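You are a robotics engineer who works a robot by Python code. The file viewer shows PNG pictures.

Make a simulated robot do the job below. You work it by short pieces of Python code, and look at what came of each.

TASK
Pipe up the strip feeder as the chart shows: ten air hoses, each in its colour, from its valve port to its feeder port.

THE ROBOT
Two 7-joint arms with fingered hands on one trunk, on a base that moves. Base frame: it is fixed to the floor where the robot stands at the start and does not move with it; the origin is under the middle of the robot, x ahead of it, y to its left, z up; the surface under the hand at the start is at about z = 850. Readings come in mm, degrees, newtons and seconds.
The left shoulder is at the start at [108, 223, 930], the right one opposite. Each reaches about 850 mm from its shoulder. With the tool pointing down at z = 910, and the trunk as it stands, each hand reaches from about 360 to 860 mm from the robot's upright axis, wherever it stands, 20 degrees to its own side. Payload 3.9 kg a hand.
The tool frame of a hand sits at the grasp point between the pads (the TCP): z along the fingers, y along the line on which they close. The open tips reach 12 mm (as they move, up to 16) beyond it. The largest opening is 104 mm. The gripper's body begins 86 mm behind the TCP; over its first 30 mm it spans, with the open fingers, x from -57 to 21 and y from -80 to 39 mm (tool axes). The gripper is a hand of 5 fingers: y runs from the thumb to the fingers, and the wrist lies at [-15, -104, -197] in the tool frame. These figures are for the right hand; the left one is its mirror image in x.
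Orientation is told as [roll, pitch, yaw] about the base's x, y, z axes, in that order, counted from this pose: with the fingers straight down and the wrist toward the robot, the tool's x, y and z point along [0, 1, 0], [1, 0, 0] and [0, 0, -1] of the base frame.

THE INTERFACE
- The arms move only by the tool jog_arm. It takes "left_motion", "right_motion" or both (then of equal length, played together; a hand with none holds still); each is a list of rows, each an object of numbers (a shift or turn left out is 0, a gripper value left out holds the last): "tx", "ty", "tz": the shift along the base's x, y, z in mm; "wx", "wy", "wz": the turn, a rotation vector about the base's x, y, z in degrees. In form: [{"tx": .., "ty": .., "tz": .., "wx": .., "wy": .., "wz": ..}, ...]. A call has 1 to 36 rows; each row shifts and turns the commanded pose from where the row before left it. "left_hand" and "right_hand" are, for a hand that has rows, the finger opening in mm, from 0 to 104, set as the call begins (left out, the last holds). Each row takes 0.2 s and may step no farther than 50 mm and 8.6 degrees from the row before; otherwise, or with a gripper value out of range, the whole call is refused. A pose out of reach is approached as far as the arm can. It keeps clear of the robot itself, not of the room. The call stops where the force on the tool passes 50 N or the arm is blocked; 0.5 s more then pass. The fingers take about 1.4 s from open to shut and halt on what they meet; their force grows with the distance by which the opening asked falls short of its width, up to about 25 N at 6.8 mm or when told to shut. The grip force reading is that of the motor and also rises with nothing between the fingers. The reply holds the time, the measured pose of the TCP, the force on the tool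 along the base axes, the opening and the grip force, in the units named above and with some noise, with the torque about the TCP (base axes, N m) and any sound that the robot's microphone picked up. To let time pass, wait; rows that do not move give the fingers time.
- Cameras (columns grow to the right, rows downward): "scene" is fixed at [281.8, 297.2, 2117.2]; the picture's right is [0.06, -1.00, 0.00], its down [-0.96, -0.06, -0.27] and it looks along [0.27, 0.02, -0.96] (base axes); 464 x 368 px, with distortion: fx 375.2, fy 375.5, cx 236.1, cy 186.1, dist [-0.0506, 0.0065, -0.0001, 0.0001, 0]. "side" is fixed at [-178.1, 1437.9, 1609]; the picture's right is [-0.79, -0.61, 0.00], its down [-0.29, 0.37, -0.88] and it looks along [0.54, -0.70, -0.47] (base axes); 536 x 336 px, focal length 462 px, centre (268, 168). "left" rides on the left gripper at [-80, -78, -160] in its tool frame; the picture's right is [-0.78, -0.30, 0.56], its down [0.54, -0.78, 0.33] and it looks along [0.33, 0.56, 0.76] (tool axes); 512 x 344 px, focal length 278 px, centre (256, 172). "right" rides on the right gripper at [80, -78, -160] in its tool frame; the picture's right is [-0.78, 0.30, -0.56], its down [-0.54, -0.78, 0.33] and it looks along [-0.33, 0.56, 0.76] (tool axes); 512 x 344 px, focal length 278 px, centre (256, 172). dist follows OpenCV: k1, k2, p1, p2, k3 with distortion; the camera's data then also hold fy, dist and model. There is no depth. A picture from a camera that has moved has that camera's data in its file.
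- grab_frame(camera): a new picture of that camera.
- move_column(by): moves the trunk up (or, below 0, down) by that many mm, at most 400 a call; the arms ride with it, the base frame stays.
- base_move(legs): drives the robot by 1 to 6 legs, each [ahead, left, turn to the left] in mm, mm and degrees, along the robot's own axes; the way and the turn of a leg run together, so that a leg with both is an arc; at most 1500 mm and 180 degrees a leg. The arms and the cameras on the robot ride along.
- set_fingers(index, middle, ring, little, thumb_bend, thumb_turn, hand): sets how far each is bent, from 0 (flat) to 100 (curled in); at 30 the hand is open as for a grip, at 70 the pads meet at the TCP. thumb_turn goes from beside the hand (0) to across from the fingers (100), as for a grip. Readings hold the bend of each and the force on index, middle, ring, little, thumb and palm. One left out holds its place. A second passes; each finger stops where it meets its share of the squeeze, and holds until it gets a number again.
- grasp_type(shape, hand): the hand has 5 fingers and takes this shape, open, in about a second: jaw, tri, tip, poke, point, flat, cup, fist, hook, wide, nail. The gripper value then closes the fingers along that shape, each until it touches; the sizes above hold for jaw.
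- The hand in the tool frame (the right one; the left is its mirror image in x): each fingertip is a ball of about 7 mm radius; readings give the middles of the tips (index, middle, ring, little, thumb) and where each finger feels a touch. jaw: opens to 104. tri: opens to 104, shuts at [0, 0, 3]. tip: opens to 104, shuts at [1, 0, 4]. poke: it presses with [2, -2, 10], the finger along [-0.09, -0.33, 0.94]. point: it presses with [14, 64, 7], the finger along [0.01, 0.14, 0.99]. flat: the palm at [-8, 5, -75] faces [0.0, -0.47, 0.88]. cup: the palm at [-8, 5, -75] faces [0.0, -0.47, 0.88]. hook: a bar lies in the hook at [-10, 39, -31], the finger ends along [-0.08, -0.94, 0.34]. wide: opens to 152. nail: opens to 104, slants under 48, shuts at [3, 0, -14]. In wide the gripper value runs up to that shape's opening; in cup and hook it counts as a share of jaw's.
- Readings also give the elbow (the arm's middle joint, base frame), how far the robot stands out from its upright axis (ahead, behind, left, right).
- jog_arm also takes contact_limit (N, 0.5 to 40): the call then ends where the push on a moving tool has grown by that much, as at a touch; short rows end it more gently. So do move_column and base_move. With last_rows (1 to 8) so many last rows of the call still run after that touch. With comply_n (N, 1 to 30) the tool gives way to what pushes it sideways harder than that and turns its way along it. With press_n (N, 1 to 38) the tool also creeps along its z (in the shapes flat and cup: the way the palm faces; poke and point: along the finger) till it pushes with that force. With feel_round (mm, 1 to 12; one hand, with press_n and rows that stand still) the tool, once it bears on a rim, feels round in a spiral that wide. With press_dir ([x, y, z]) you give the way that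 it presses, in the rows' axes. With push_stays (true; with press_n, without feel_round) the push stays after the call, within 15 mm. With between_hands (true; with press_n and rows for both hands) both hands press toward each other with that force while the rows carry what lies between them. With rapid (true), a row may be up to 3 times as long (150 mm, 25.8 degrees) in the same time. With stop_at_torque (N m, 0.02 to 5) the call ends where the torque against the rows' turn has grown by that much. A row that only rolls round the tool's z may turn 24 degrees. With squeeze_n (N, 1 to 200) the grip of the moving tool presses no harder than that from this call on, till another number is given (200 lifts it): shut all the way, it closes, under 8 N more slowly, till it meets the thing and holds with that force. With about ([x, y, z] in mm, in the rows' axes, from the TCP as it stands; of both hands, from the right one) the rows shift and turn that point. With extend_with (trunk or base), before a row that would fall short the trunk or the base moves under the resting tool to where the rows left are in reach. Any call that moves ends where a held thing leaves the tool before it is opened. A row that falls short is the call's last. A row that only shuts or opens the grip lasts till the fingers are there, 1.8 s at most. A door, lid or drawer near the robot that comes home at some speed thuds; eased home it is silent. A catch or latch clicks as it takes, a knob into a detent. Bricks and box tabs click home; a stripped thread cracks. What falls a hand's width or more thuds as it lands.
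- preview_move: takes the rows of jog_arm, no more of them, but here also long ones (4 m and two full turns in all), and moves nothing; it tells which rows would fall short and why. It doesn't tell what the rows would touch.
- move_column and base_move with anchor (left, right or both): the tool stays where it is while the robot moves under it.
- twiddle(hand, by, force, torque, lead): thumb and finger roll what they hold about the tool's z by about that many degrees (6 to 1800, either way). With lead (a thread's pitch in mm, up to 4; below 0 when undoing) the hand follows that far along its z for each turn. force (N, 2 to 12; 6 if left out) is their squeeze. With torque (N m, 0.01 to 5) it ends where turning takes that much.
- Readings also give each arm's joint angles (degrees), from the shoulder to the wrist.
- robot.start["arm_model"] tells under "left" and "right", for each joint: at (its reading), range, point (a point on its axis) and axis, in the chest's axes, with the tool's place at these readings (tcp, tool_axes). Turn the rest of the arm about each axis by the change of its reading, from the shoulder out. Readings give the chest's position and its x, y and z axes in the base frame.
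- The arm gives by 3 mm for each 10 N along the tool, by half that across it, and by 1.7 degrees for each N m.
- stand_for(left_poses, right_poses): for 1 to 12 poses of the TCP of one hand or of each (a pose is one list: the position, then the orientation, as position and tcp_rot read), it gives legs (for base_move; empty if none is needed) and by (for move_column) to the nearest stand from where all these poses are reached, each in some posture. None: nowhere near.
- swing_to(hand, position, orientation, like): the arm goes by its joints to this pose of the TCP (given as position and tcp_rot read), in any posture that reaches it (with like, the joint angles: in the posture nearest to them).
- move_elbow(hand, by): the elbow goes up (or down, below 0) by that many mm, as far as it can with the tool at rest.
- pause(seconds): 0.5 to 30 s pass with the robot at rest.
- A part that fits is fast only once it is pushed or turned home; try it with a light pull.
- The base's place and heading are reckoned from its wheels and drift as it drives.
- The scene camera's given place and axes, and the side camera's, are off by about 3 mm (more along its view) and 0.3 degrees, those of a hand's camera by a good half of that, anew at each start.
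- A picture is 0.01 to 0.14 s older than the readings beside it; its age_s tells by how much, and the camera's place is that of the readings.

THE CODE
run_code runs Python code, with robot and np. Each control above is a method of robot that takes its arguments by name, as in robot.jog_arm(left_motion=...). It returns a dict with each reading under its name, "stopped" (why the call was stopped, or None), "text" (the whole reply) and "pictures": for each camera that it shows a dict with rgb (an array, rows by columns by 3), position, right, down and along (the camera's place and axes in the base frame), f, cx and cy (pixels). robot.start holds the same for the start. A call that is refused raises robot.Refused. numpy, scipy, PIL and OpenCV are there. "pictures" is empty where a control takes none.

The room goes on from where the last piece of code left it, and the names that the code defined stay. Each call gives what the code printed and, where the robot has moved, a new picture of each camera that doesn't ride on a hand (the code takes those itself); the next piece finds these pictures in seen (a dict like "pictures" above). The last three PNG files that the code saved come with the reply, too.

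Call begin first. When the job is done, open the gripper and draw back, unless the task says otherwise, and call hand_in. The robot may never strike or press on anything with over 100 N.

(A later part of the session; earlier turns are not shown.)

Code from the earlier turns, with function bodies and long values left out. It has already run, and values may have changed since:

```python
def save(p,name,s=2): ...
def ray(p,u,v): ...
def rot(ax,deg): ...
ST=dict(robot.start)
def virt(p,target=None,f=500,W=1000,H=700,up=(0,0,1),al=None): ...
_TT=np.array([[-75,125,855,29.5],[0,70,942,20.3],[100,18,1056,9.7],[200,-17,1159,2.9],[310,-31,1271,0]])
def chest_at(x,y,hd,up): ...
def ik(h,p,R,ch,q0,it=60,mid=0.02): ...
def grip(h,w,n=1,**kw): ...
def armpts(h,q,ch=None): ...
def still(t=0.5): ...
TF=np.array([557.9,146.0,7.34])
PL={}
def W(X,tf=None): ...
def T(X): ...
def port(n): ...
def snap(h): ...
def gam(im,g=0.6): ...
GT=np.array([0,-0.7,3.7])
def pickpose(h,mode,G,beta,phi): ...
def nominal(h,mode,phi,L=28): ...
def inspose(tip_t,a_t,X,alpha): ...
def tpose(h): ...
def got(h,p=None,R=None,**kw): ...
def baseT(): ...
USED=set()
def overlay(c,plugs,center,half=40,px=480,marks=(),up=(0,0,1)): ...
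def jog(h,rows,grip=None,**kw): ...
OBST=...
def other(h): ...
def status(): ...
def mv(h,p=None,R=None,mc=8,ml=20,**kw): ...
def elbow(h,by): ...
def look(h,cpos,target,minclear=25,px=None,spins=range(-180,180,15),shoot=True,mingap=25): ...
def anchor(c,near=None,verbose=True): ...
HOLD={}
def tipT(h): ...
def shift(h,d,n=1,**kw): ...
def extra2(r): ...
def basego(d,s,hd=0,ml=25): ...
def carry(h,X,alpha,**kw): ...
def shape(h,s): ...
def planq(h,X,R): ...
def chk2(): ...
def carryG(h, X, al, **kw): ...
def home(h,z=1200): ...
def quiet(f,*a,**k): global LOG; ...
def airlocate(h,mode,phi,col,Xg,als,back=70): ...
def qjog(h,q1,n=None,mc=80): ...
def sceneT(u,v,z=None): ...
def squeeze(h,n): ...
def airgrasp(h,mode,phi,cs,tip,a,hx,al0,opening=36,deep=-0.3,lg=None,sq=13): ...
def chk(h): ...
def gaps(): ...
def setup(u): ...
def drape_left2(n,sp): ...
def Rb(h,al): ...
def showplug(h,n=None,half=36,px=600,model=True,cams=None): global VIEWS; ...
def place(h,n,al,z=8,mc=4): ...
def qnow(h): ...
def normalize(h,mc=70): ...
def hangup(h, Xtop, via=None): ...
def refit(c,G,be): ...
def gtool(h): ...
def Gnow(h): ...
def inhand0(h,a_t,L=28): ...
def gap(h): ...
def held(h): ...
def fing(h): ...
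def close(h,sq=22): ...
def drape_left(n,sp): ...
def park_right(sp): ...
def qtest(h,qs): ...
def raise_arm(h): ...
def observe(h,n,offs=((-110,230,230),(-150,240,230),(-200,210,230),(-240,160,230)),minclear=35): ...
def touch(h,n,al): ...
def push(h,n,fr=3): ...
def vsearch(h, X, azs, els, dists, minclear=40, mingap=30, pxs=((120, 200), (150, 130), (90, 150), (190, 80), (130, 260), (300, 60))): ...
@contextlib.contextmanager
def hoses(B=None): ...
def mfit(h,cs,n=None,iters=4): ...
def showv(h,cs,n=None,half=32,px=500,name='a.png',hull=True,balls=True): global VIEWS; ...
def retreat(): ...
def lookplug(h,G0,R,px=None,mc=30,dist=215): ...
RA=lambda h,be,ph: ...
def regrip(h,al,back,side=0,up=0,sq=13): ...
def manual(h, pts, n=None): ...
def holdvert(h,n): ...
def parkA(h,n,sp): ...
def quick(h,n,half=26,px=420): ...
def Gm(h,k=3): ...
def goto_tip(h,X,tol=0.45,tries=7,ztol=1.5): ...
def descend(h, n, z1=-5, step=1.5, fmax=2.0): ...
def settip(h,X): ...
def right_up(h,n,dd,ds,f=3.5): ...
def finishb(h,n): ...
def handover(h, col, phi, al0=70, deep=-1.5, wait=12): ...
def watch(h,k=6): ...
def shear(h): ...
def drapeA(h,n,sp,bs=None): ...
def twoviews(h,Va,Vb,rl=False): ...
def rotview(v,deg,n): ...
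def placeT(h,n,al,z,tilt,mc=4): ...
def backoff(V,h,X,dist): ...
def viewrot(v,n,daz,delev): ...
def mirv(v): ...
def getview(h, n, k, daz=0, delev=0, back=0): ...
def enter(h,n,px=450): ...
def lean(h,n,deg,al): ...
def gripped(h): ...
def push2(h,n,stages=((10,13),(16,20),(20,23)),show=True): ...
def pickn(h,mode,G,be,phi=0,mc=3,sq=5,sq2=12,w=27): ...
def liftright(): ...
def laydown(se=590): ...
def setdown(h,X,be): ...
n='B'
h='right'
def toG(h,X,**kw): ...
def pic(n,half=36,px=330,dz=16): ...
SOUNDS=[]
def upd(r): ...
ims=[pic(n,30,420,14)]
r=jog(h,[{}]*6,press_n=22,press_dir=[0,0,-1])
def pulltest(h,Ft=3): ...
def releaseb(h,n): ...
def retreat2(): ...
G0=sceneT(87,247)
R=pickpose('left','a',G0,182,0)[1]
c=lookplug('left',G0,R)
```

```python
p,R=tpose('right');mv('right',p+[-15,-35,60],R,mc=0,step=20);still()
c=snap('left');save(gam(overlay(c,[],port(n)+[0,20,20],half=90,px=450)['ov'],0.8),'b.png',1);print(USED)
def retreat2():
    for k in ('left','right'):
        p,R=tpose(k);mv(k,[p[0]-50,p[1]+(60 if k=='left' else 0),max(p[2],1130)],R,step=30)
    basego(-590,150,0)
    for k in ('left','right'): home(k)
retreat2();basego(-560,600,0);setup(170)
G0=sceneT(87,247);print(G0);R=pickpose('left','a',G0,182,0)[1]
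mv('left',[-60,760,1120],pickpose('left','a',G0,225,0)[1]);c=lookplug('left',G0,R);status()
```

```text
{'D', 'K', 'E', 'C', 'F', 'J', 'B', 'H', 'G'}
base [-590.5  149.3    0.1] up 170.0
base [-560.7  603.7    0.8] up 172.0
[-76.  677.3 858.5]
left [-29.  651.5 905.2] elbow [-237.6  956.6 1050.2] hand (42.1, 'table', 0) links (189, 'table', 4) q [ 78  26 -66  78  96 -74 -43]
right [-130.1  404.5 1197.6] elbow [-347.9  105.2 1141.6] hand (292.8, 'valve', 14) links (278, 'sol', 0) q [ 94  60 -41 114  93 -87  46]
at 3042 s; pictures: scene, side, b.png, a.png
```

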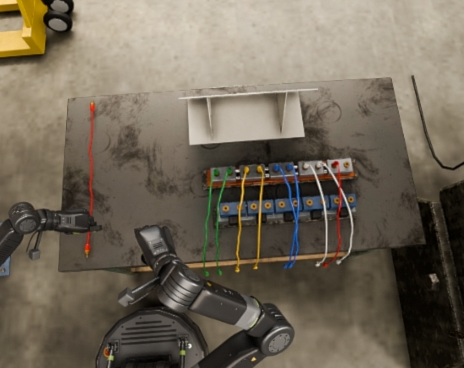

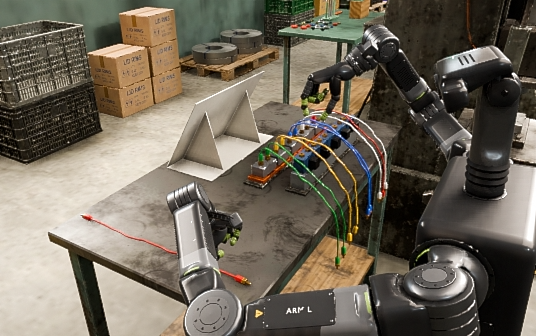

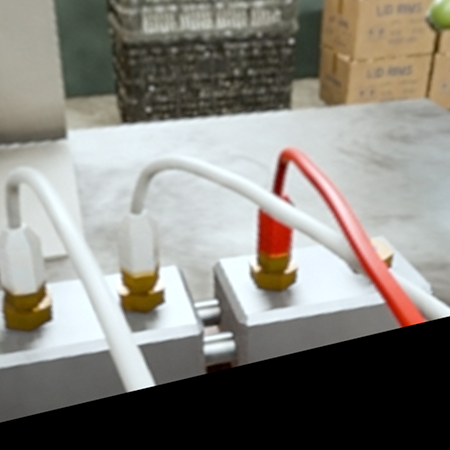

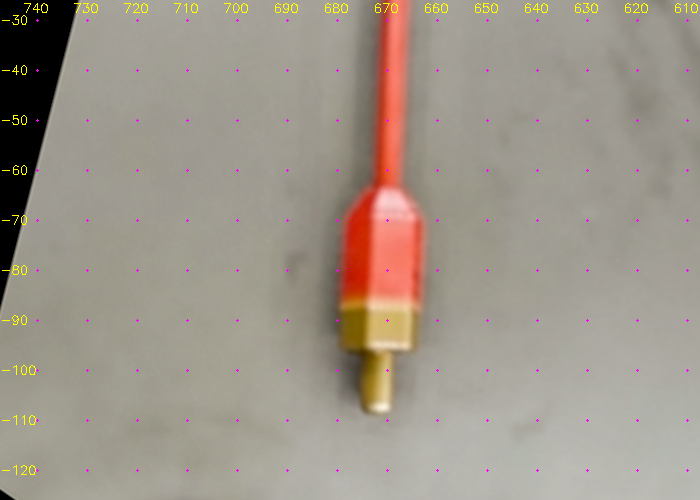

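```python
G,be,ov=refit(c,[-78,671],178)
ok=quiet(pickn,'left','a',G,be,0);print(ok);print(LOG[-200:])
if ok:
    for X_,be_,ph in (([-80,665,920],190,5),([-55,650,1020],225,25),([0,640,1150],262,55),([50,630,1300],287,82),([60,630,1420],298,90)):
        planq('left',X_,RA('left',be_,ph));chk('left')
        if qnow('left')[2]<-70: elbow('left',-60)
    basego(-560,530,0)
    cs,tip,a,hx,ims=handover('right','red',40)
    save(np.hstack(ims),'b.png',1)
    ok,ims2=airgrasp('right','b',40,cs,tip,a,hx,75,deep=-0.3,lg=29.5,sq=11)
    print(ok);still(1.5);fing('right');c=snap('right');showv('right',[c],None,half=28,px=420)
```

```text
G [-78.2 670.9 858.5] beta -182.2
True
, -13.6, -14.6] G [-78.4 670.2 880.7] F [0.5, -0.5, -0.9]
  gap 24.7 gf 12.5 ff [9.0, 0.0, 0.0, 0.0, 9.1, 0.0] tips [-3.5, 11.1, -14.1]  [-3.0, -13.6, -14.6] G [-79.  670.4 880.6] F [0.5, -0.4, -1.5]

base [-555.7  530.6    0.5] up 173.0
  air G [-26.4 690.1 984.6] axis [0.02, -0.03, -1.0] tri [0.8, 0.8] hex 14 (3.3)
  al 104 correction [-3.9 -1.  -2. ]
  gap 22.6 gf 11.0 ff [9.6, 0.0, 0.0, 0.1, 9.7, 0.1] tips [1.5, 9.3, 3.3]  [-0.1, -13.2, 1.9] G [-29.8 687.7 983.4] F [0.3, 0.2, -0.2]
True
  gap 22.6 gf 11.6 ff [9.6, 0.0, 0.1, 0.1, 9.5, 0.1] tips [1.5, 9.3, 3.3]  [-0.1, -13.2, 1.9] G [-29.8 687.8 983.4] F [0.4, 1.0, -0.1]
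at 3128 s; pictures: scene, side, b.png, a.png
```

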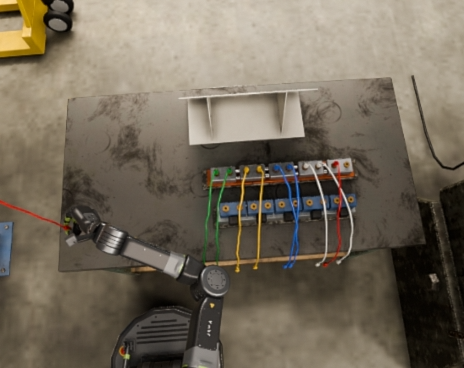

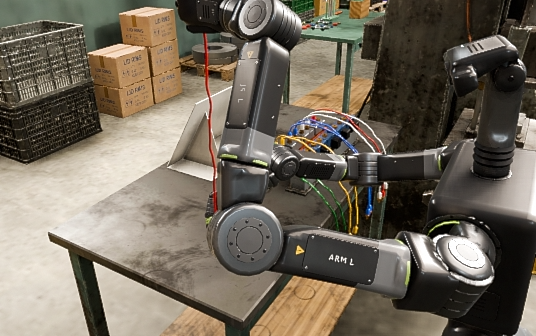

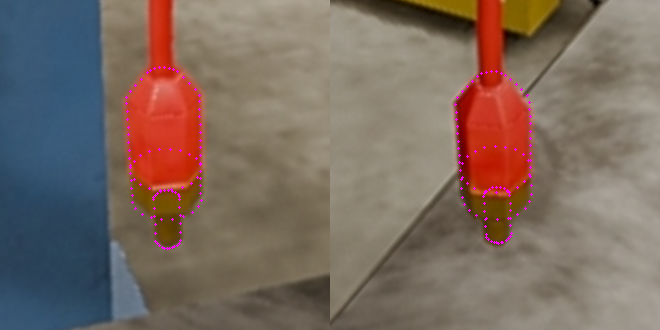

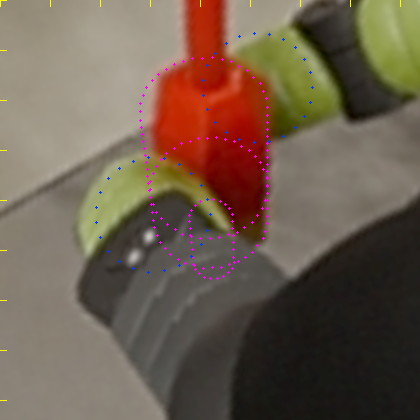

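```python
def drapeA(h,n,sp,bs=None,bd=-590):
    o=other(h);sg=1 if h=='left' else -1;s=PL[n][1];b=baseT();al=-88*sg;L=[]
    def ro(X,be,ph): planq(o,X,RA(o,be*sg,ph));L.append(shear(h).tolist());chk2()
    try:
        carryG(h,[b[0]+560,b[1]-90*sg,1050],-80*sg,step=20);chk2()
        ro([b[0]+490,b[1]-130*sg,1510],60,95)
        carryG(h,[b[0]+600,b[1]-20*sg,1090],al,step=20);chk2()
        basego(bd,s+70*sg if bs is None else bs,0);chk2();setup(170);chk2()
        ro([-100,s-20*sg,1440],75,70)
        carryG(h,[110,s-5*sg,1070],al,step=20);chk2()
        ro([-150,s+5*sg,1330],90,50)
        carryG(h,[135,s,1000],al,step=20);chk2()
        ro([-210,s+25*sg,1180],110,30);ro([-245,sp,1030],135,5);ro([-240,sp+10*sg,920],145,-5)
    finally: print(L)
n='A';sp=-285;h='right'
drapeA(h,n,sp,bs=-45,bd=-570);status();save(gam(np.hstack([snap('left')['rgb'],snap('right')['rgb']])),'a.png',1.2)
```

```text
base [-576.6  -33.1    0.8] up 174.0
left t 3152.7 p [360.9, -178.8, 904.6] rpy [5.3, -0.3, -47.9] F [0.0, -0.6, -0.4] w 9.0 gf 12.1 q [94.6, -15.5, -94.3, 91.1, 56.0, -67.2, 57.4] stop None
   err 4.1 mm 0.4 deg
[[1.6, 22.5, 1.4], [0.5, 23.3, 1.7], [0.5, 23.3, 1.7], [0.5, 23.3, 1.7], [0.5, 23.3, 1.7], [1.0, 23.8, 2.2]]
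left [-231.4 -293.7  904.6] elbow [-234.5   90.8 1129.4] hand (84.0, 'table', 0) links (179, 'sol', 0) q [ 95 -16 -94  91  56 -67  57]
right [ 138.7 -226.1  998.3] elbow [-268.1 -412.3 1036.6] hand (49.8, 'plugB', 5) links (152, 'table', 0) q [ 73  31 -39  55  85 -58  25]
at 3153 s; pictures: scene, side, a.png
```

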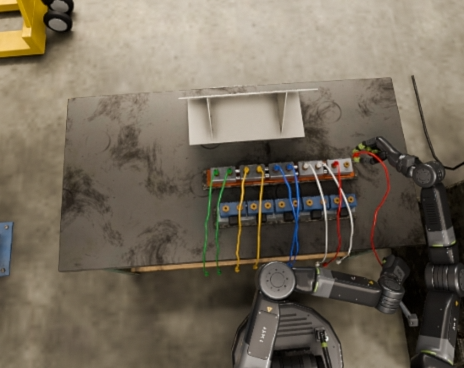

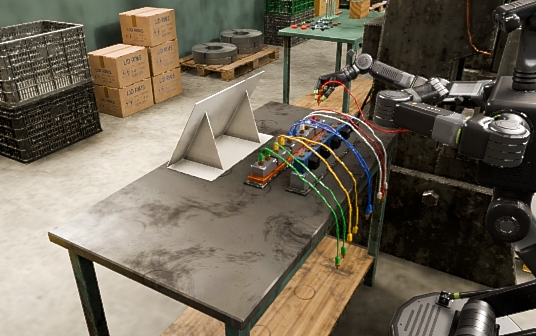

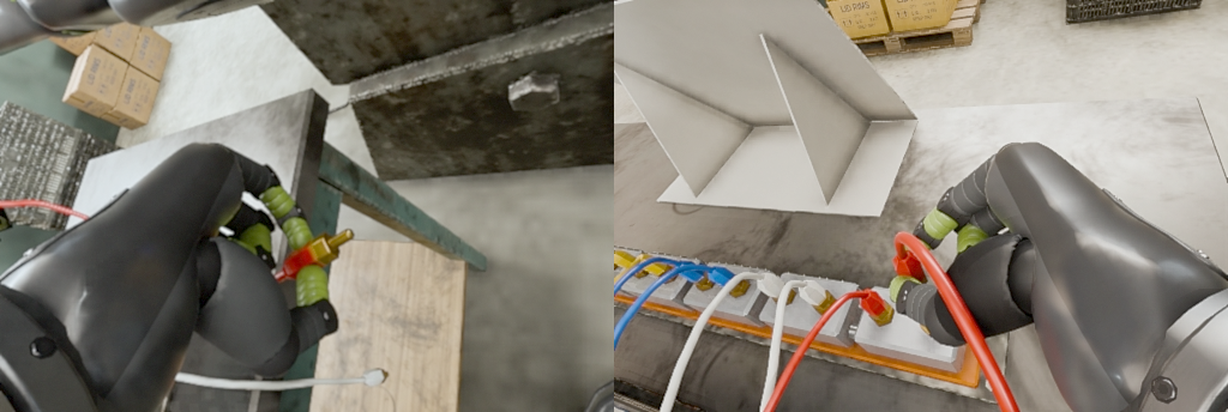

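```python
sp=-262;parkA(h,n,sp)
HOSEBOX={'h1':([-60,-310,851],[150,300,995]),'h2':([-190,-320,700],[-60,340,940])}
carry(h,PL[n]+[0,0,18],88,step=12);chk(h)
Va,Vb=getview(h,n,0,0,4,10),getview(h,n,1,-4,-4,20)
cs3=twoviews(h,Va,Vb,rl=True);showv(h,cs3,n,hull=False,balls=False,half=36);gaps();print(shear(h));status()
```

```text
gaps 51.2 0.1 22.9 11.7
reloc A 1 2 A shift [-1.32, 1.73, 0.27] max err 0.3 med 0.2
  anchor left A  [-0.02, 0.02, 0.02, -0.0, -0.0, 0.0] rms 0.00
  anchor left 1 2 A  [-0.33, 0.05, 0.27, 0.08, 0.05, 0.09] rms 0.18
  anchor right none
  gaps 51.2 0.1 23.5 11.0
[ 4.9 23.   1.2]
left [ 113.9 -146.7 1056.3] elbow [-215.9  165.2 1138.4] hand (89.9, 'plugC', 5) links (152, 'valve', 7) q [ 97  -2 -86  66  24 -58  32]
right [ 135.2 -227.2  967.4] elbow [-272.5 -413.4 1018.8] hand (33.9, 'plugB', 5) links (137, 'table', 1) q [ 70  31 -39  55  85 -57  22]
at 3170 s; pictures: scene, side, a.png
```

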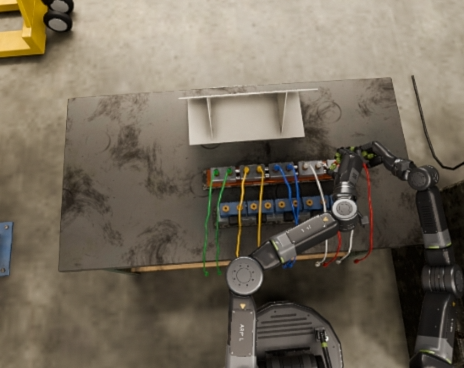

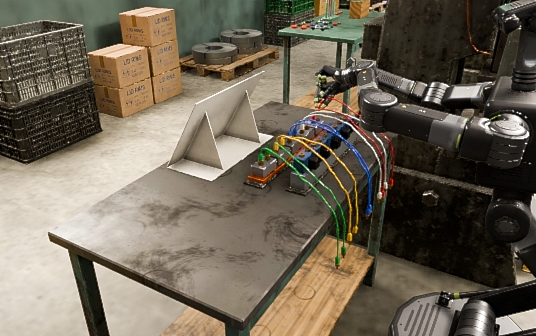

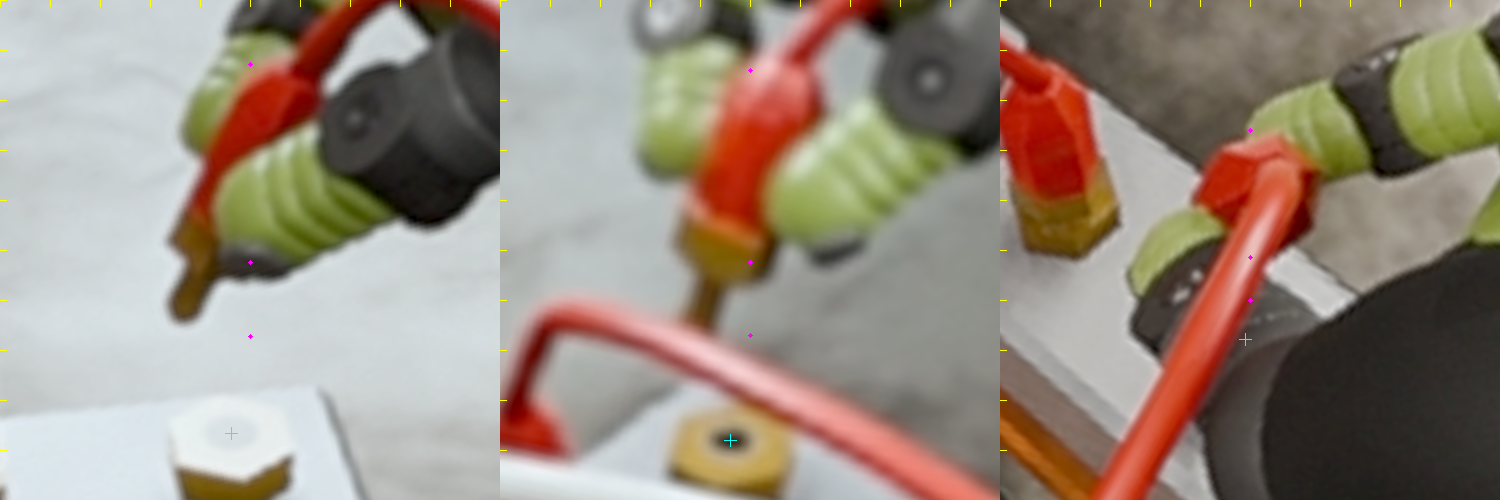

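```python
manual(h,[(0,182,313),(44.6,296,72),(None,703,315),(44.6,792,62)],n)
placeT(h,n,88,6,8)
Vb=getview(h,n,1,-4,-8,20)
cs3=twoviews(h,Va,Vb);showv(h,cs3,n,balls=False,half=32,hull=False);print(shear(h),tipT(h)-PL[n]);status()
```

```text
tip [ 0.8  7.1 22.5] tilt d 7.4 s 19.6 | phi 59.8 L 27.2 off [-0.1 -0.4  0. ] res [0.1, 0.5, -0.1, -0.4, -0.4, 0.4, -0.0]
  centred [-0.7 -0.1  4.7] 1
[ 4.9 23.   1.2] [ 0.6 -0.4  4.3]
left [  96.5 -103.6 1083.4] elbow [-229.1  249.5 1183.1] hand (122.7, 'plugC', 0) links (200, 'valve', 6) q [104  13 -88  67  95 -39 -66]
right [ 138.3 -229.   951. ] elbow [-259.7 -403.  1046.2] hand (20.7, 'feeder', 0) links (130, 'valve', 6) q [ 76  30 -48  57  69 -62  43]
at 3178 s; pictures: scene, side, a.png
```

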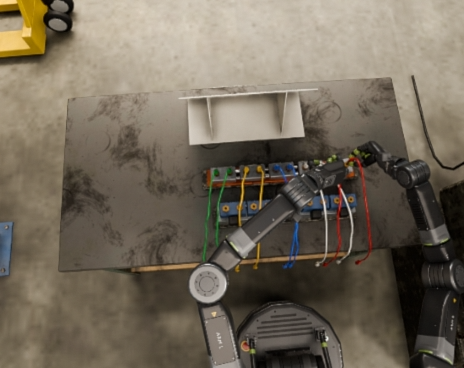

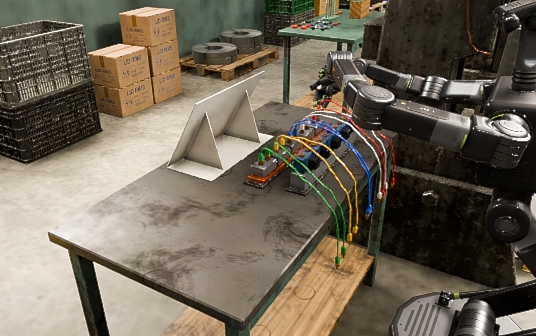

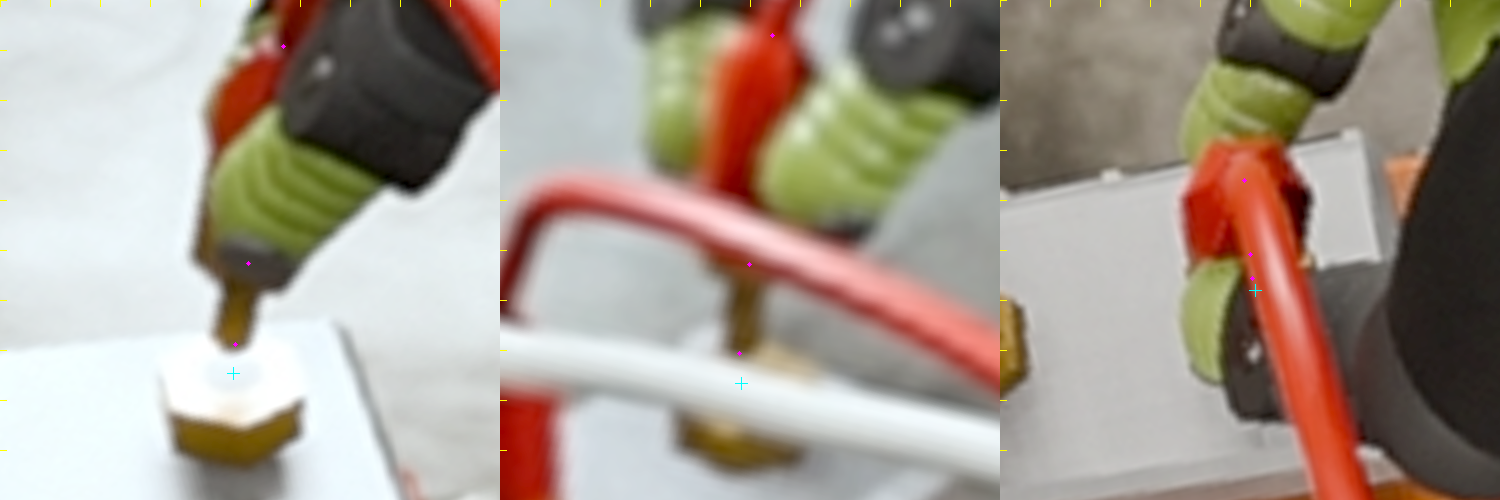

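```python
manual(h,[(0,233,342),(None,266,100),(0,742,350),(None,757,100)],n)
enter(h,n)
def rightup_auto(h,n,f=3.5,gain=1.1):
    p,R=tpose(h);a_=R@HOLD[h][1];e=tipT(h)-PL[n];L=(HOLD[h][0]-gtool(h))@HOLD[h][1]
    d=(a_[:2]*L-e[:2]*0.5)*gain;print('  right up by',d);right_up(h,n,d[0],d[1],f)
    print(' ',shear(h),'G',Gnow(h)-PL[n],'tip',tipT(h)-PL[n],ST[h+'_force'])
rightup_auto(h,n)
cs3=twoviews(h,Va,Vb);showv(h,cs3[:2],n,balls=False,half=32,hull=False,px=450,name='b.png')
```

```text
tip [-0.1 -0.1  5.2] tilt d -2.1 s 7.2 | phi 59.0 L 26.4 off [ 0.6 -0.2  0.4] res [0.1, 0.0, 0.0, -0.1, 0.1, -0.0]
  touch tip [0.  0.2 0.8] G [ 1.1 -3.2 27. ] [-1.2, -0.2, 1.4] [ 3.6 23.2  0.6]
  right up by [-1.1  3.5]
  [ 3.9 22.4  1. ] G [ 0.6 -2.2 24.9] tip [-0.8  1.5 -1.4] [0.8, -1.6, 2.8]
at 3188 s; pictures: scene, side, a.png, b.png
```

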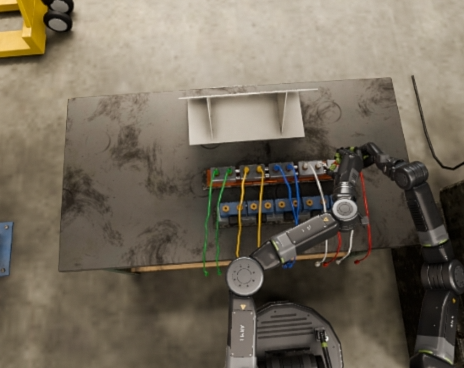

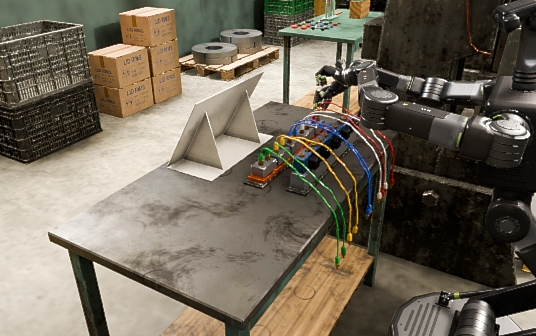

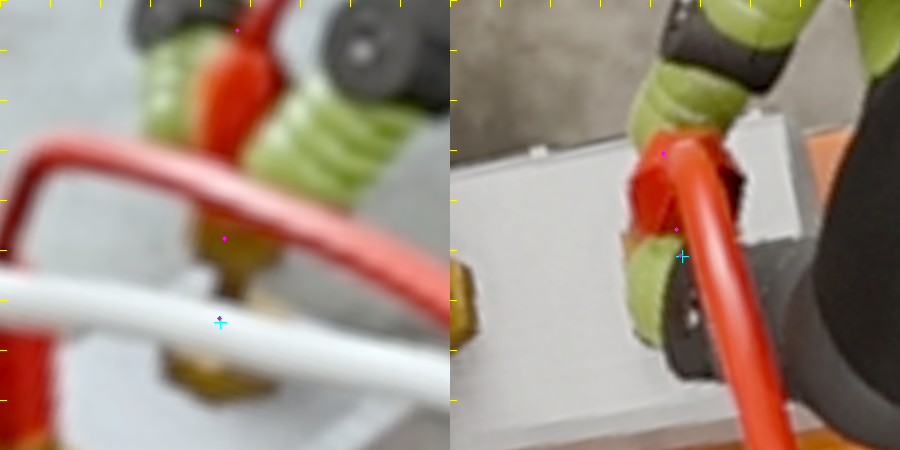

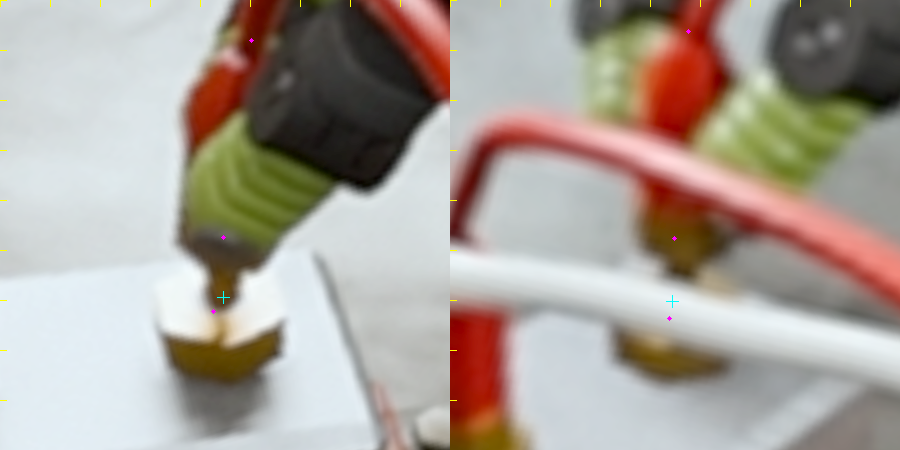

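```python
def push2(h,n,stages=((10,13),(16,20),(20,23)),show=True):
    k0=len(SOUNDS);sq=0;snapd=lambda: any('snap' in s[1] for s in SOUNDS[k0:])
    for f,s in stages:
        e=tipT(h)-PL[n]
        if snapd() or not gripped(h) or e[2]<-18 or np.linalg.norm(e[:2])>4.5: break
        if s!=sq: squeeze(h,s);sq=s
        if snapd(): break
        r=jog(h,[{}]*6,press_n=f,press_dir=[0,0,-1]);print('  press',f,tipT(h)-PL[n],ST[h+'_force'],shear(h))
    print('  G',Gnow(h)-PL[n],[s[1] for s in SOUNDS[k0:]])
    if show: showv(h,[anchor(snap(other(h)),verbose=False),anchor(snap(h),verbose=False)],n,balls=False,hull=False,px=400)
    return snapd()
right_up(h,n,0.6,2.0,f=6);holdvert(h,n);print(tipT(h)-PL[n],Gnow(h)-PL[n],ST[h+'_force'])
if tipT(h)[2]-PL[n][2]<-2.5:
    lean(h,n,6,88);print(push2(h,n))
else: quick(h,n)
```

```text
[ 0.   0.  -4.6] [ 0.   0.6 21.6] [0.0, -0.2, 3.1]
  lean phi 46.1 G [ 0.3 -0.6 21.9] [-0.6, -2.5, 3.0] [ 3.9 22.4  1. ]
  press 10 [ 2.2 -0.5 -6.2] [-0.3, -1.7, 8.5] [ 2.2 23.3  0.5]
  press 16 [  1.9   0.7 -12.1] [-0.2, -1.9, 13.2] [ 3.5 21.9  1.4]
  G [ 1.   0.3 14.3] ['heard: snap']
True
at 3195 s; pictures: scene, side, a.png
```

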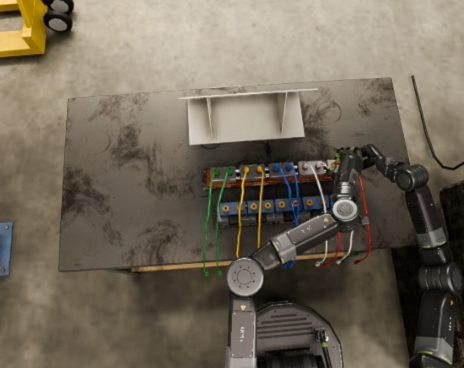

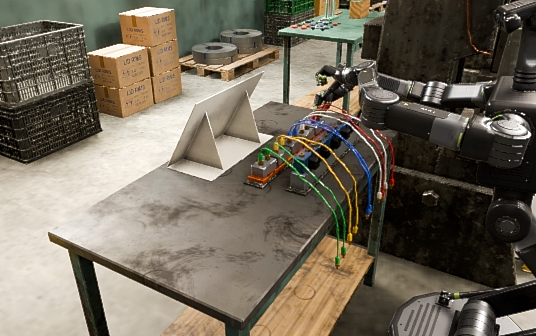

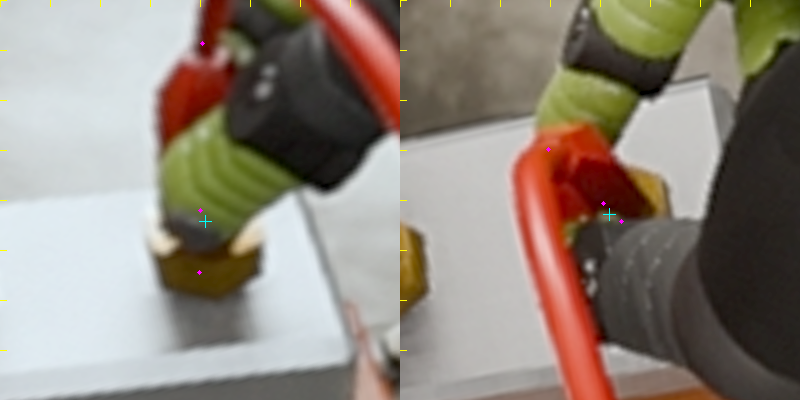

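```python
print(pulltest(h,4));jog(h,[dict(tz=-1.5)]);grip(h,26,4);USED.add(n)
p,R=tpose(h);got(h,p+[0,-30,10],R,step=10,contact_limit=6)
mv(h,p+[5,-75,15],R,mc=0,step=15);mv(h,p+[0,-85,90],R,mc=0,step=20);still()
c=snap('left');save(gam(overlay(c,[],port(n)+[0,20,20],half=90,px=450)['ov'],0.8),'b.png',1);print(USED)
for k in ('left','right'):
    p,R=tpose(k);mv(k,[p[0]-50,p[1]+(60 if k=='left' else 30),max(p[2],1130)],R,step=30)
basego(-680,100,0)
for k in ('left','right'): home(k)
status()
```

```text
pull F -6.8 dz 1.0
True
{'D', 'K', 'E', 'C', 'F', 'A', 'J', 'B', 'H', 'G'}
base [-677.2  102.2    0.6] up 169.0
left [-248.4  301.9 1196.8] elbow [-482.8  608.8 1160.5] hand (306.6, 'sol', 0) links (390, 'table', 0) q [102  61 -51 113  96 -82  46]
right [-248.3  -98.1 1199.1] elbow [-448.  -384.  1126.6] hand (291.5, 'sol', 0) links (122, 'guard', 0) q [ 90  56 -33 113  90 -92  46]
at 3217 s; pictures: scene, side, b.png
```

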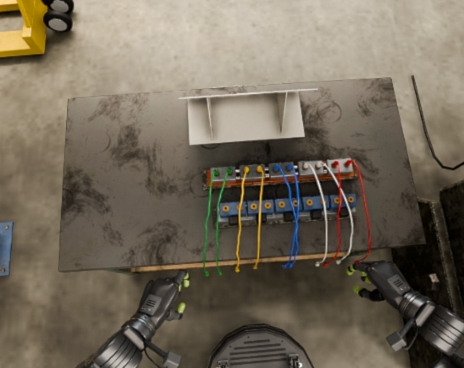

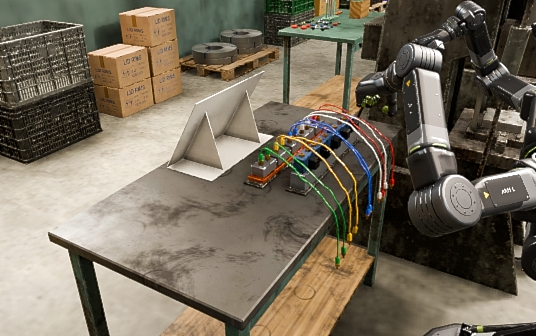

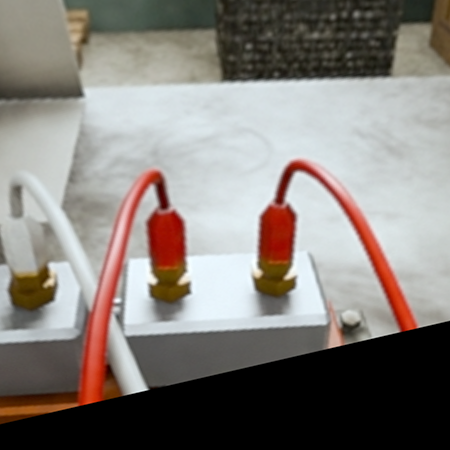

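```python
seeds=([110,50,-70,100,90,-70,-60],[70,40,-40,80,100,-30,-90],[120,60,-80,90,60,-40,-100],[100,30,-80,70,20,-30,-60])
def best(h,p,R,ch):
    out=[]
    for q0 in seeds:
        q,e,m=ik(h,p,R,ch,q0,it=40)
        if e<3: out.append((round(m),np.round(q).astype(int).tolist(),np.round(armpts(h,q,ch)[3]).astype(int).tolist()))
    return max(out) if out else None
for phi in (12,30):
  for al in (0,-25):
    a_t=nominal('left','a',phi,0)[1]
    for bs,up,X in (((-720,0,0),170,[0,0,1001]),((-720,-80,0),170,[0,0,1001]),((-640,0,0),170,[0,0,1001]),((-720,0,0),170,[-175,0,730]),((-720,0,0),0,[-175,0,730]),((-820,0,0),0,[-175,0,730])):
        p,R=inspose(GT,a_t,X,al);print(phi,al,bs,up,X,best('left',p,R,chest_at(*bs,up)))
print(_TT)
```

```text
12 0 (-720, 0, 0) 170 [0, 0, 1001] (46, [78, 23, -75, 78, 26, -21, -35], [-391, 333, 1039])
12 0 (-720, -80, 0) 170 [0, 0, 1001] (57, [80, 34, -79, 82, 36, -14, -41], [-414, 311, 1056])
12 0 (-640, 0, 0) 170 [0, 0, 1001] (44, [73, 30, -73, 100, 14, -33, -24], [-333, 370, 1021])
12 0 (-720, 0, 0) 170 [-175, 0, 730] (48, [34, 25, -69, 88, -57, -20, 15], [-534, 346, 863])
12 0 (-720, 0, 0) 0 [-175, 0, 730] (15, [65, 35, -74, 129, -13, -51, -16], [-414, 399, 736])
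12 0 (-820, 0, 0) 0 [-175, 0, 730] (34, [71, 32, -69, 110, -3, -37, -21], [-487, 380, 751])
12 -25 (-720, 0, 0) 170 [0, 0, 1001] (39, [97, 23, -108, 61, 18, 26, -6], [-379, 335, 1129])
12 -25 (-720, -80, 0) 170 [0, 0, 1001] (42, [95, 32, -105, 62, 10, 33, -2], [-400, 301, 1123])
12 -25 (-640, 0, 0) 170 [0, 0, 1001] (52, [63, 29, -52, 87, 95, -32, -117], [-352, 368, 979])
12 -25 (-720, 0, 0) 170 [-175, 0, 730] (55, [51, 32, -86, 79, 24, 18, -54], [-480, 381, 926])
12 -25 (-720, 0, 0) 0 [-175, 0, 730] (22, [73, 48, -75, 122, 26, -13, -46], [-425, 455, 791])
12 -25 (-820, 0, 0) 0 [-175, 0, 730] (44, [96, 41, -97, 100, 65, 4, -72], [-462, 424, 863])
30 0 (-720, 0, 0) 170 [0, 0, 1001] (43, [85, 20, -75, 71, 63, -32, -55], [-377, 318, 1078])
30 0 (-720, -80, 0) 170 [0, 0, 1001] (53, [84, 30, -74, 75, 75, -31, -67], [-400, 294, 1077])
30 0 (-640, 0, 0) 170 [0, 0, 1001] (50, [83, 28, -75, 94, 46, -40, -34], [-316, 363, 1068])
30 0 (-720, 0, 0) 170 [-175, 0, 730] (51, [49, 29, -81, 93, -9, -26, -5], [-478, 364, 915])
30 0 (-720, 0, 0) 0 [-175, 0, 730] (15, [80, 36, -76, 129, 15, -57, -13], [-373, 401, 793])
30 0 (-820, 0, 0) 0 [-175, 0, 730] (35, [83, 32, -73, 109, 27, -44, -25], [-454, 382, 804])
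30 -25 (-720, 0, 0) 170 [0, 0, 1001] (37, [79, 14, -52, 52, 100, -54, -119], [-376, 288, 1047])
30 -25 (-720, -80, 0) 170 [0, 0, 1001] (44, [77, 21, -46, 53, 103, -60, -124], [-389, 249, 1041])
30 -25 (-640, 0, 0) 170 [0, 0, 1001] (52, [77, 29, -64, 81, 98, -42, -99], [-323, 365, 1045])
30 -25 (-720, 0, 0) 170 [-175, 0, 730] (47, [37, 25, -52, 83, 88, -32, -125], [-519, 351, 875])
30 -25 (-720, 0, 0) 0 [-175, 0, 730] (23, [86, 46, -79, 121, 60, -27, -57], [-392, 447, 835])
30 -25 (-820, 0, 0) 0 [-175, 0, 730] (46, [88, 38, -74, 98, 89, -29, -89], [-461, 409, 830])
[[ -75.   125.   855.    29.5]
 [   0.    70.   942.    20.3]
 [ 100.    18.  1056.     9.7]
 [ 200.   -17.  1159.     2.9]
 [ 310.   -31.  1271.     0. ]]
at 3217 s; pictures: none, as the robot has not moved
```

```python
HOSEBOX={'h1':([-60,-310,851],[150,300,995]),'h2':([-200,-320,650],[-60,340,940])}
basego(-780,160,0)
with hoses(): c=look('right',np.array([-480.,-30,1020]),np.array([-150.,0,820]),minclear=60,px=(170,170))
save(gam(c['rgb']),'b.png',1.5)
v=virt(c,W([-150,0,830]),f=520,W=1000,H=700);save(gam(v['rgb']),'a.png',1);status()
```

```text
base [-777.8  159.1    0. ] up 168.0
look right spin -30 tcp [-320.1  -80.2  920.1] (96.0, 'h2', 1) 367 elbow [-686.6 -374.9 1040.6] (187, 'guard', 0)
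left [-351.2  357.8 1198.2] elbow [-584.1  664.6 1158.8] hand (387.7, 'table', 0) links (472, 'table', 0) q [102  61 -51 113  96 -82  46]
right [-320.4  -79.3  923.3] elbow [-686.6 -374.9 1040.6] hand (170.1, 'table', 0) links (187, 'guard', 0) q [ 30  74 -43 138   5 -51  78]
at 3222 s; pictures: scene, side, b.png, a.png
```

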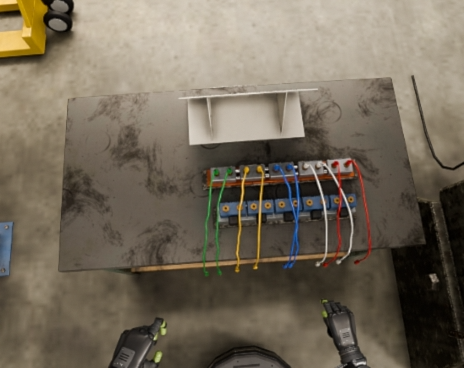

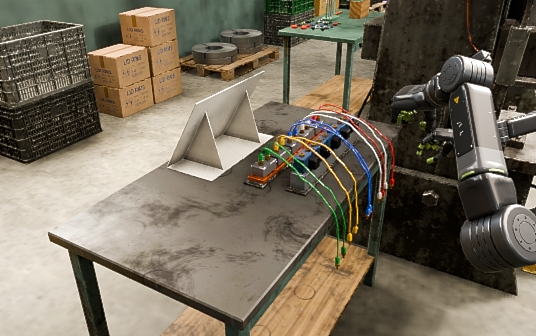

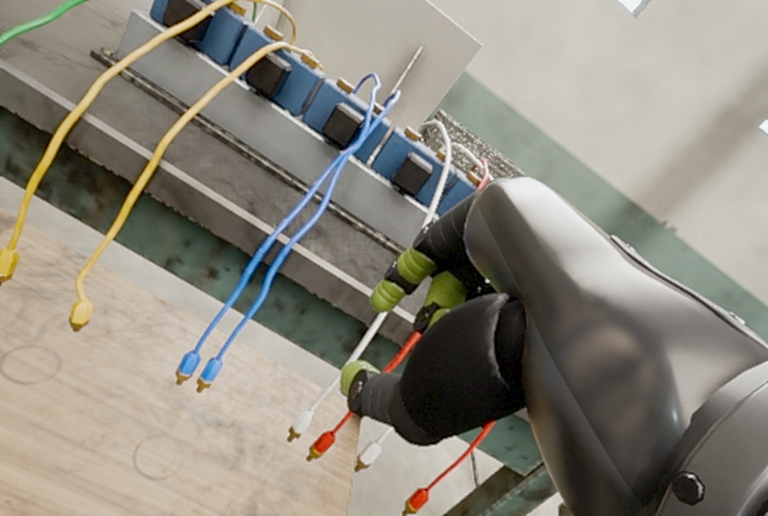

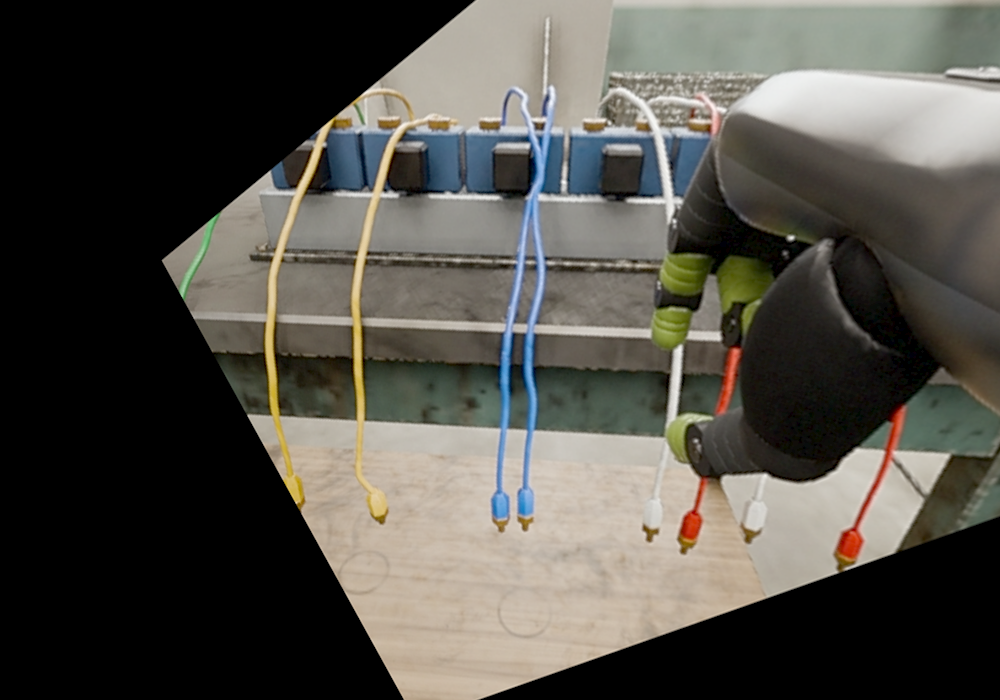

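```python
home('right');basego(-720,100,0)
shape('left','tri')
for w in (40,30,20,12,8):
    grip('left',w,5);print(w,ST['left_fingertips'])
grip('left',34,4)
cR=c
for nm,uv in (('H',(294,492)),('G',(377,503)),('b1',(500,505)),('b2',(525,503)),('D',(653,514)),('B',(691,524)),('C',(755,516)),('A',(850,547))):
    o,d=ray(v,*uv);oT=T(o);dT=rot('z',-TF[2])@d;print(nm,oT+dT*(-178-oT[0])/dT[0])
```

```text
right t 3224.0 p [213.3, 57.4, 1195.8] rpy [20.0, -9.9, 22.4] F [-0.5, -0.1, 0.5] w 28.5 gf 0.0 q [88.8, 55.7, -32.2, 113.1, 89.9, -92.7, 45.7] stop None
   err 4.3 mm 0.2 deg
base [-722.   103.     0.4] up 169.0
40 [[-8.5, 26.7, 4.6], [8.9, 26.9, 4.4], [25.2, -7.1, -55.1], [36.2, -7.4, -62.0], [0.3, -28.1, 3.0]]
30 [[-7.9, 22.2, 4.2], [9.1, 22.5, 4.8], [25.2, -7.1, -55.1], [36.2, -7.4, -62.0], [-0.4, -23.0, 2.7]]
20 [[-9.1, 17.1, 3.5], [9.4, 16.9, 2.7], [25.2, -7.1, -55.1], [37.3, -8.6, -63.1], [0.1, -18.7, 2.9]]
12 [[-8.6, 13.3, 3.9], [8.4, 12.6, 4.4], [25.2, -7.1, -55.1], [37.3, -8.6, -63.1], [-0.1, -14.0, 2.4]]
8 [[-9.2, 9.9, 4.3], [8.6, 10.8, 4.1], [25.2, -7.1, -55.1], [36.4, -7.8, -61.2], [1.0, -11.2, 3.6]]
H [-178.   171.3  699.4]
G [-178.   100.7  693.1]
b1 [-178.    -2.5  700.5]
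b2 [-178.   -22.7  704.7]
D [-178.  -124.4  702.1]
B [-178.  -155.4  693.8]
C [-178.  -201.5  707.4]
A [-178.  -280.6  680.4]
at 3237 s; pictures: scene, side
```

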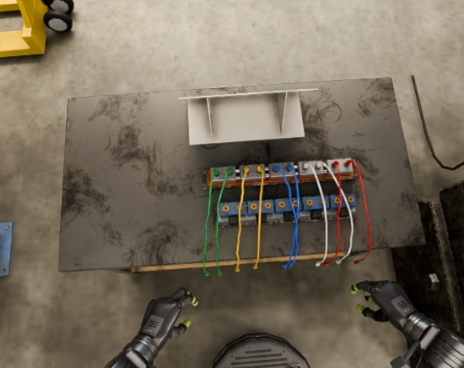

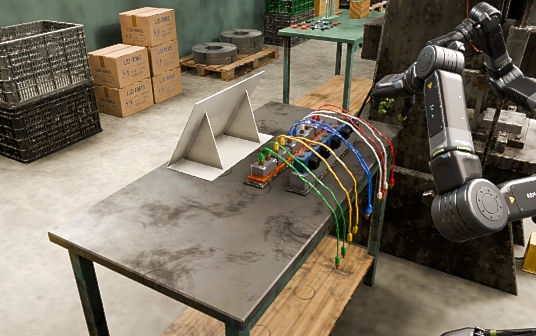

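```python
OBST['apron']=([-135,-455,735],[490,765,800])
PHI=8
def Ra(h,al,phi=None): return inspose(GT,nominal(h,'a',PHI if phi is None else phi,0)[1],[0,0,0],al)[1]
mv('left',[-270,170,1050],Ra('left',0,45));print(np.round(qnow('left')))
mv('left',[-280,120,850],Ra('left',0,20));print(np.round(qnow('left')))
Xg=np.array([-178,101,693.])
cs,tip,a,hx,ims=airlocate('left','a',PHI,'yellow',Xg,(-10,35))
save(np.hstack(ims),'a.png',1);save(gam(np.hstack([c['rgb'] for c in cs])),'b.png',1.2);status()
```

```text
[ 88.  48. -66. 129.  66. -61. -21.]
[ 45.  40. -80. 127. -18. -46.  -8.]
  air G [-168.5  106.2  684. ] axis [0.19, -0.04, -0.98] tri [1.0, 1.0] hex 22 (2.5)
left [-232.7   63.6  715.6] elbow [-627.5  278.8  805.5] hand (80.2, 'apron', 0) links (278, 'table', 7) q [ 14  -5 -54  75 -81 -51   6]
right [-291.8 -102.6 1196.8] elbow [-492.1 -384.5 1124.5] hand (299.3, 'wheel', 22) links (119, 'guard', 0) q [ 89  56 -32 113  90 -93  46]
at 3254 s; pictures: scene, side, a.png, b.png
```

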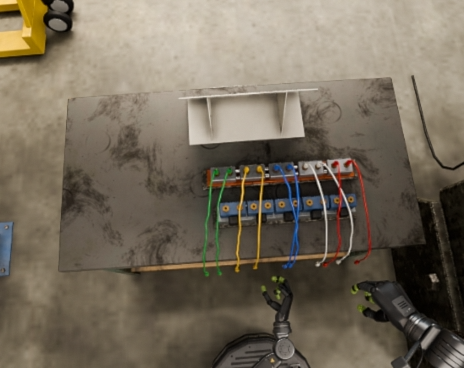

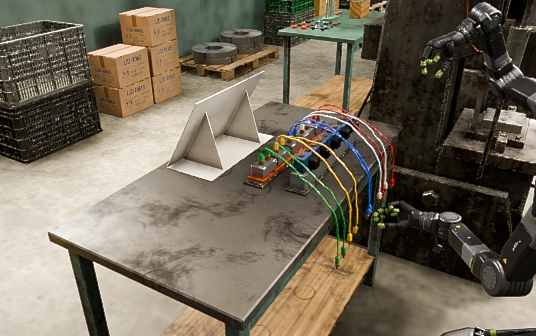

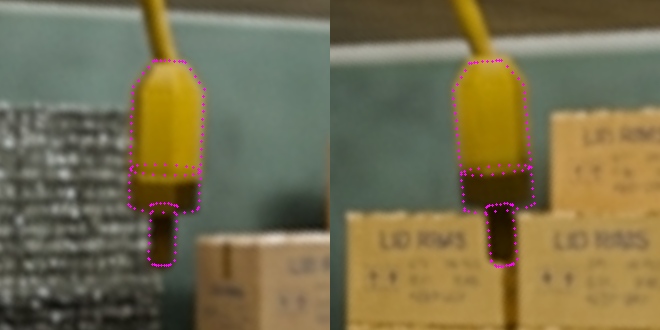

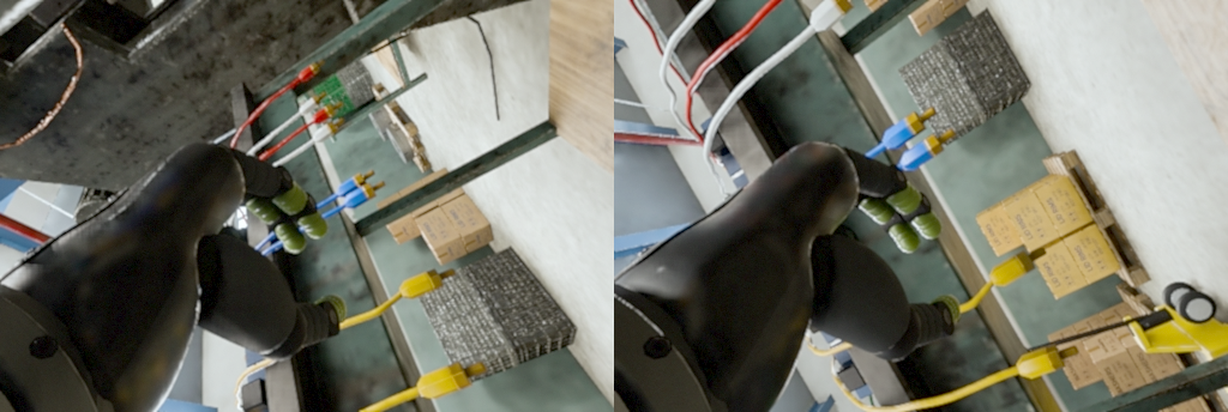

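```python
ok,ims2=airgrasp('left','a',PHI,cs,tip,a,hx,5,opening=34,deep=0,lg=28.5,sq=12)
print(ok);still(1);fing('left');print(ST['left_touch']);c=snap('left');save(ims2[0],'b.png',1);showv('left',[c],None,half=32,px=500,balls=False);status()
```

```text
al -8 correction [-0.2 -0.5 -0.1]
  gap 24.6 gf 12.1 ff [5.0, 5.5, 0.0, 0.0, 10.5, 0.0] tips [-8.9, 12.5, 4.8] [8.8, 10.0, 4.5] [-0.4, -13.3, 3.4] G [-168.2  106.   681.8] F [1.0, -0.3, -0.1]
True
  gap 24.6 gf 11.8 ff [5.0, 5.5, 0.0, 0.1, 10.6, 0.0] tips [-8.9, 12.5, 4.8] [8.8, 10.0, 4.5] [-0.4, -13.3, 3.4] G [-168.2  106.   681.8] F [-0.2, -0.4, -0.1]
[[-9.0, 7.1, 4.6], [7.1, 4.8, 3.8], None, None, [-0.1, -8.1, 2.8]]
left [-172.4  105.5  681.9] elbow [-508.5  420.7  871.9] hand (54.2, 'apron', 5) links (188, 'apron', 7) q [  40   20  -87   62 -120  -39   78]
right [-289.8 -103.2 1195.6] elbow [-491.6 -385.6 1118.4] hand (298.8, 'wheel', 22) links (120, 'guard', 0) q [ 89  56 -32 113  90 -93  46]
at 3264 s; pictures: scene, side, b.png, a.png
```

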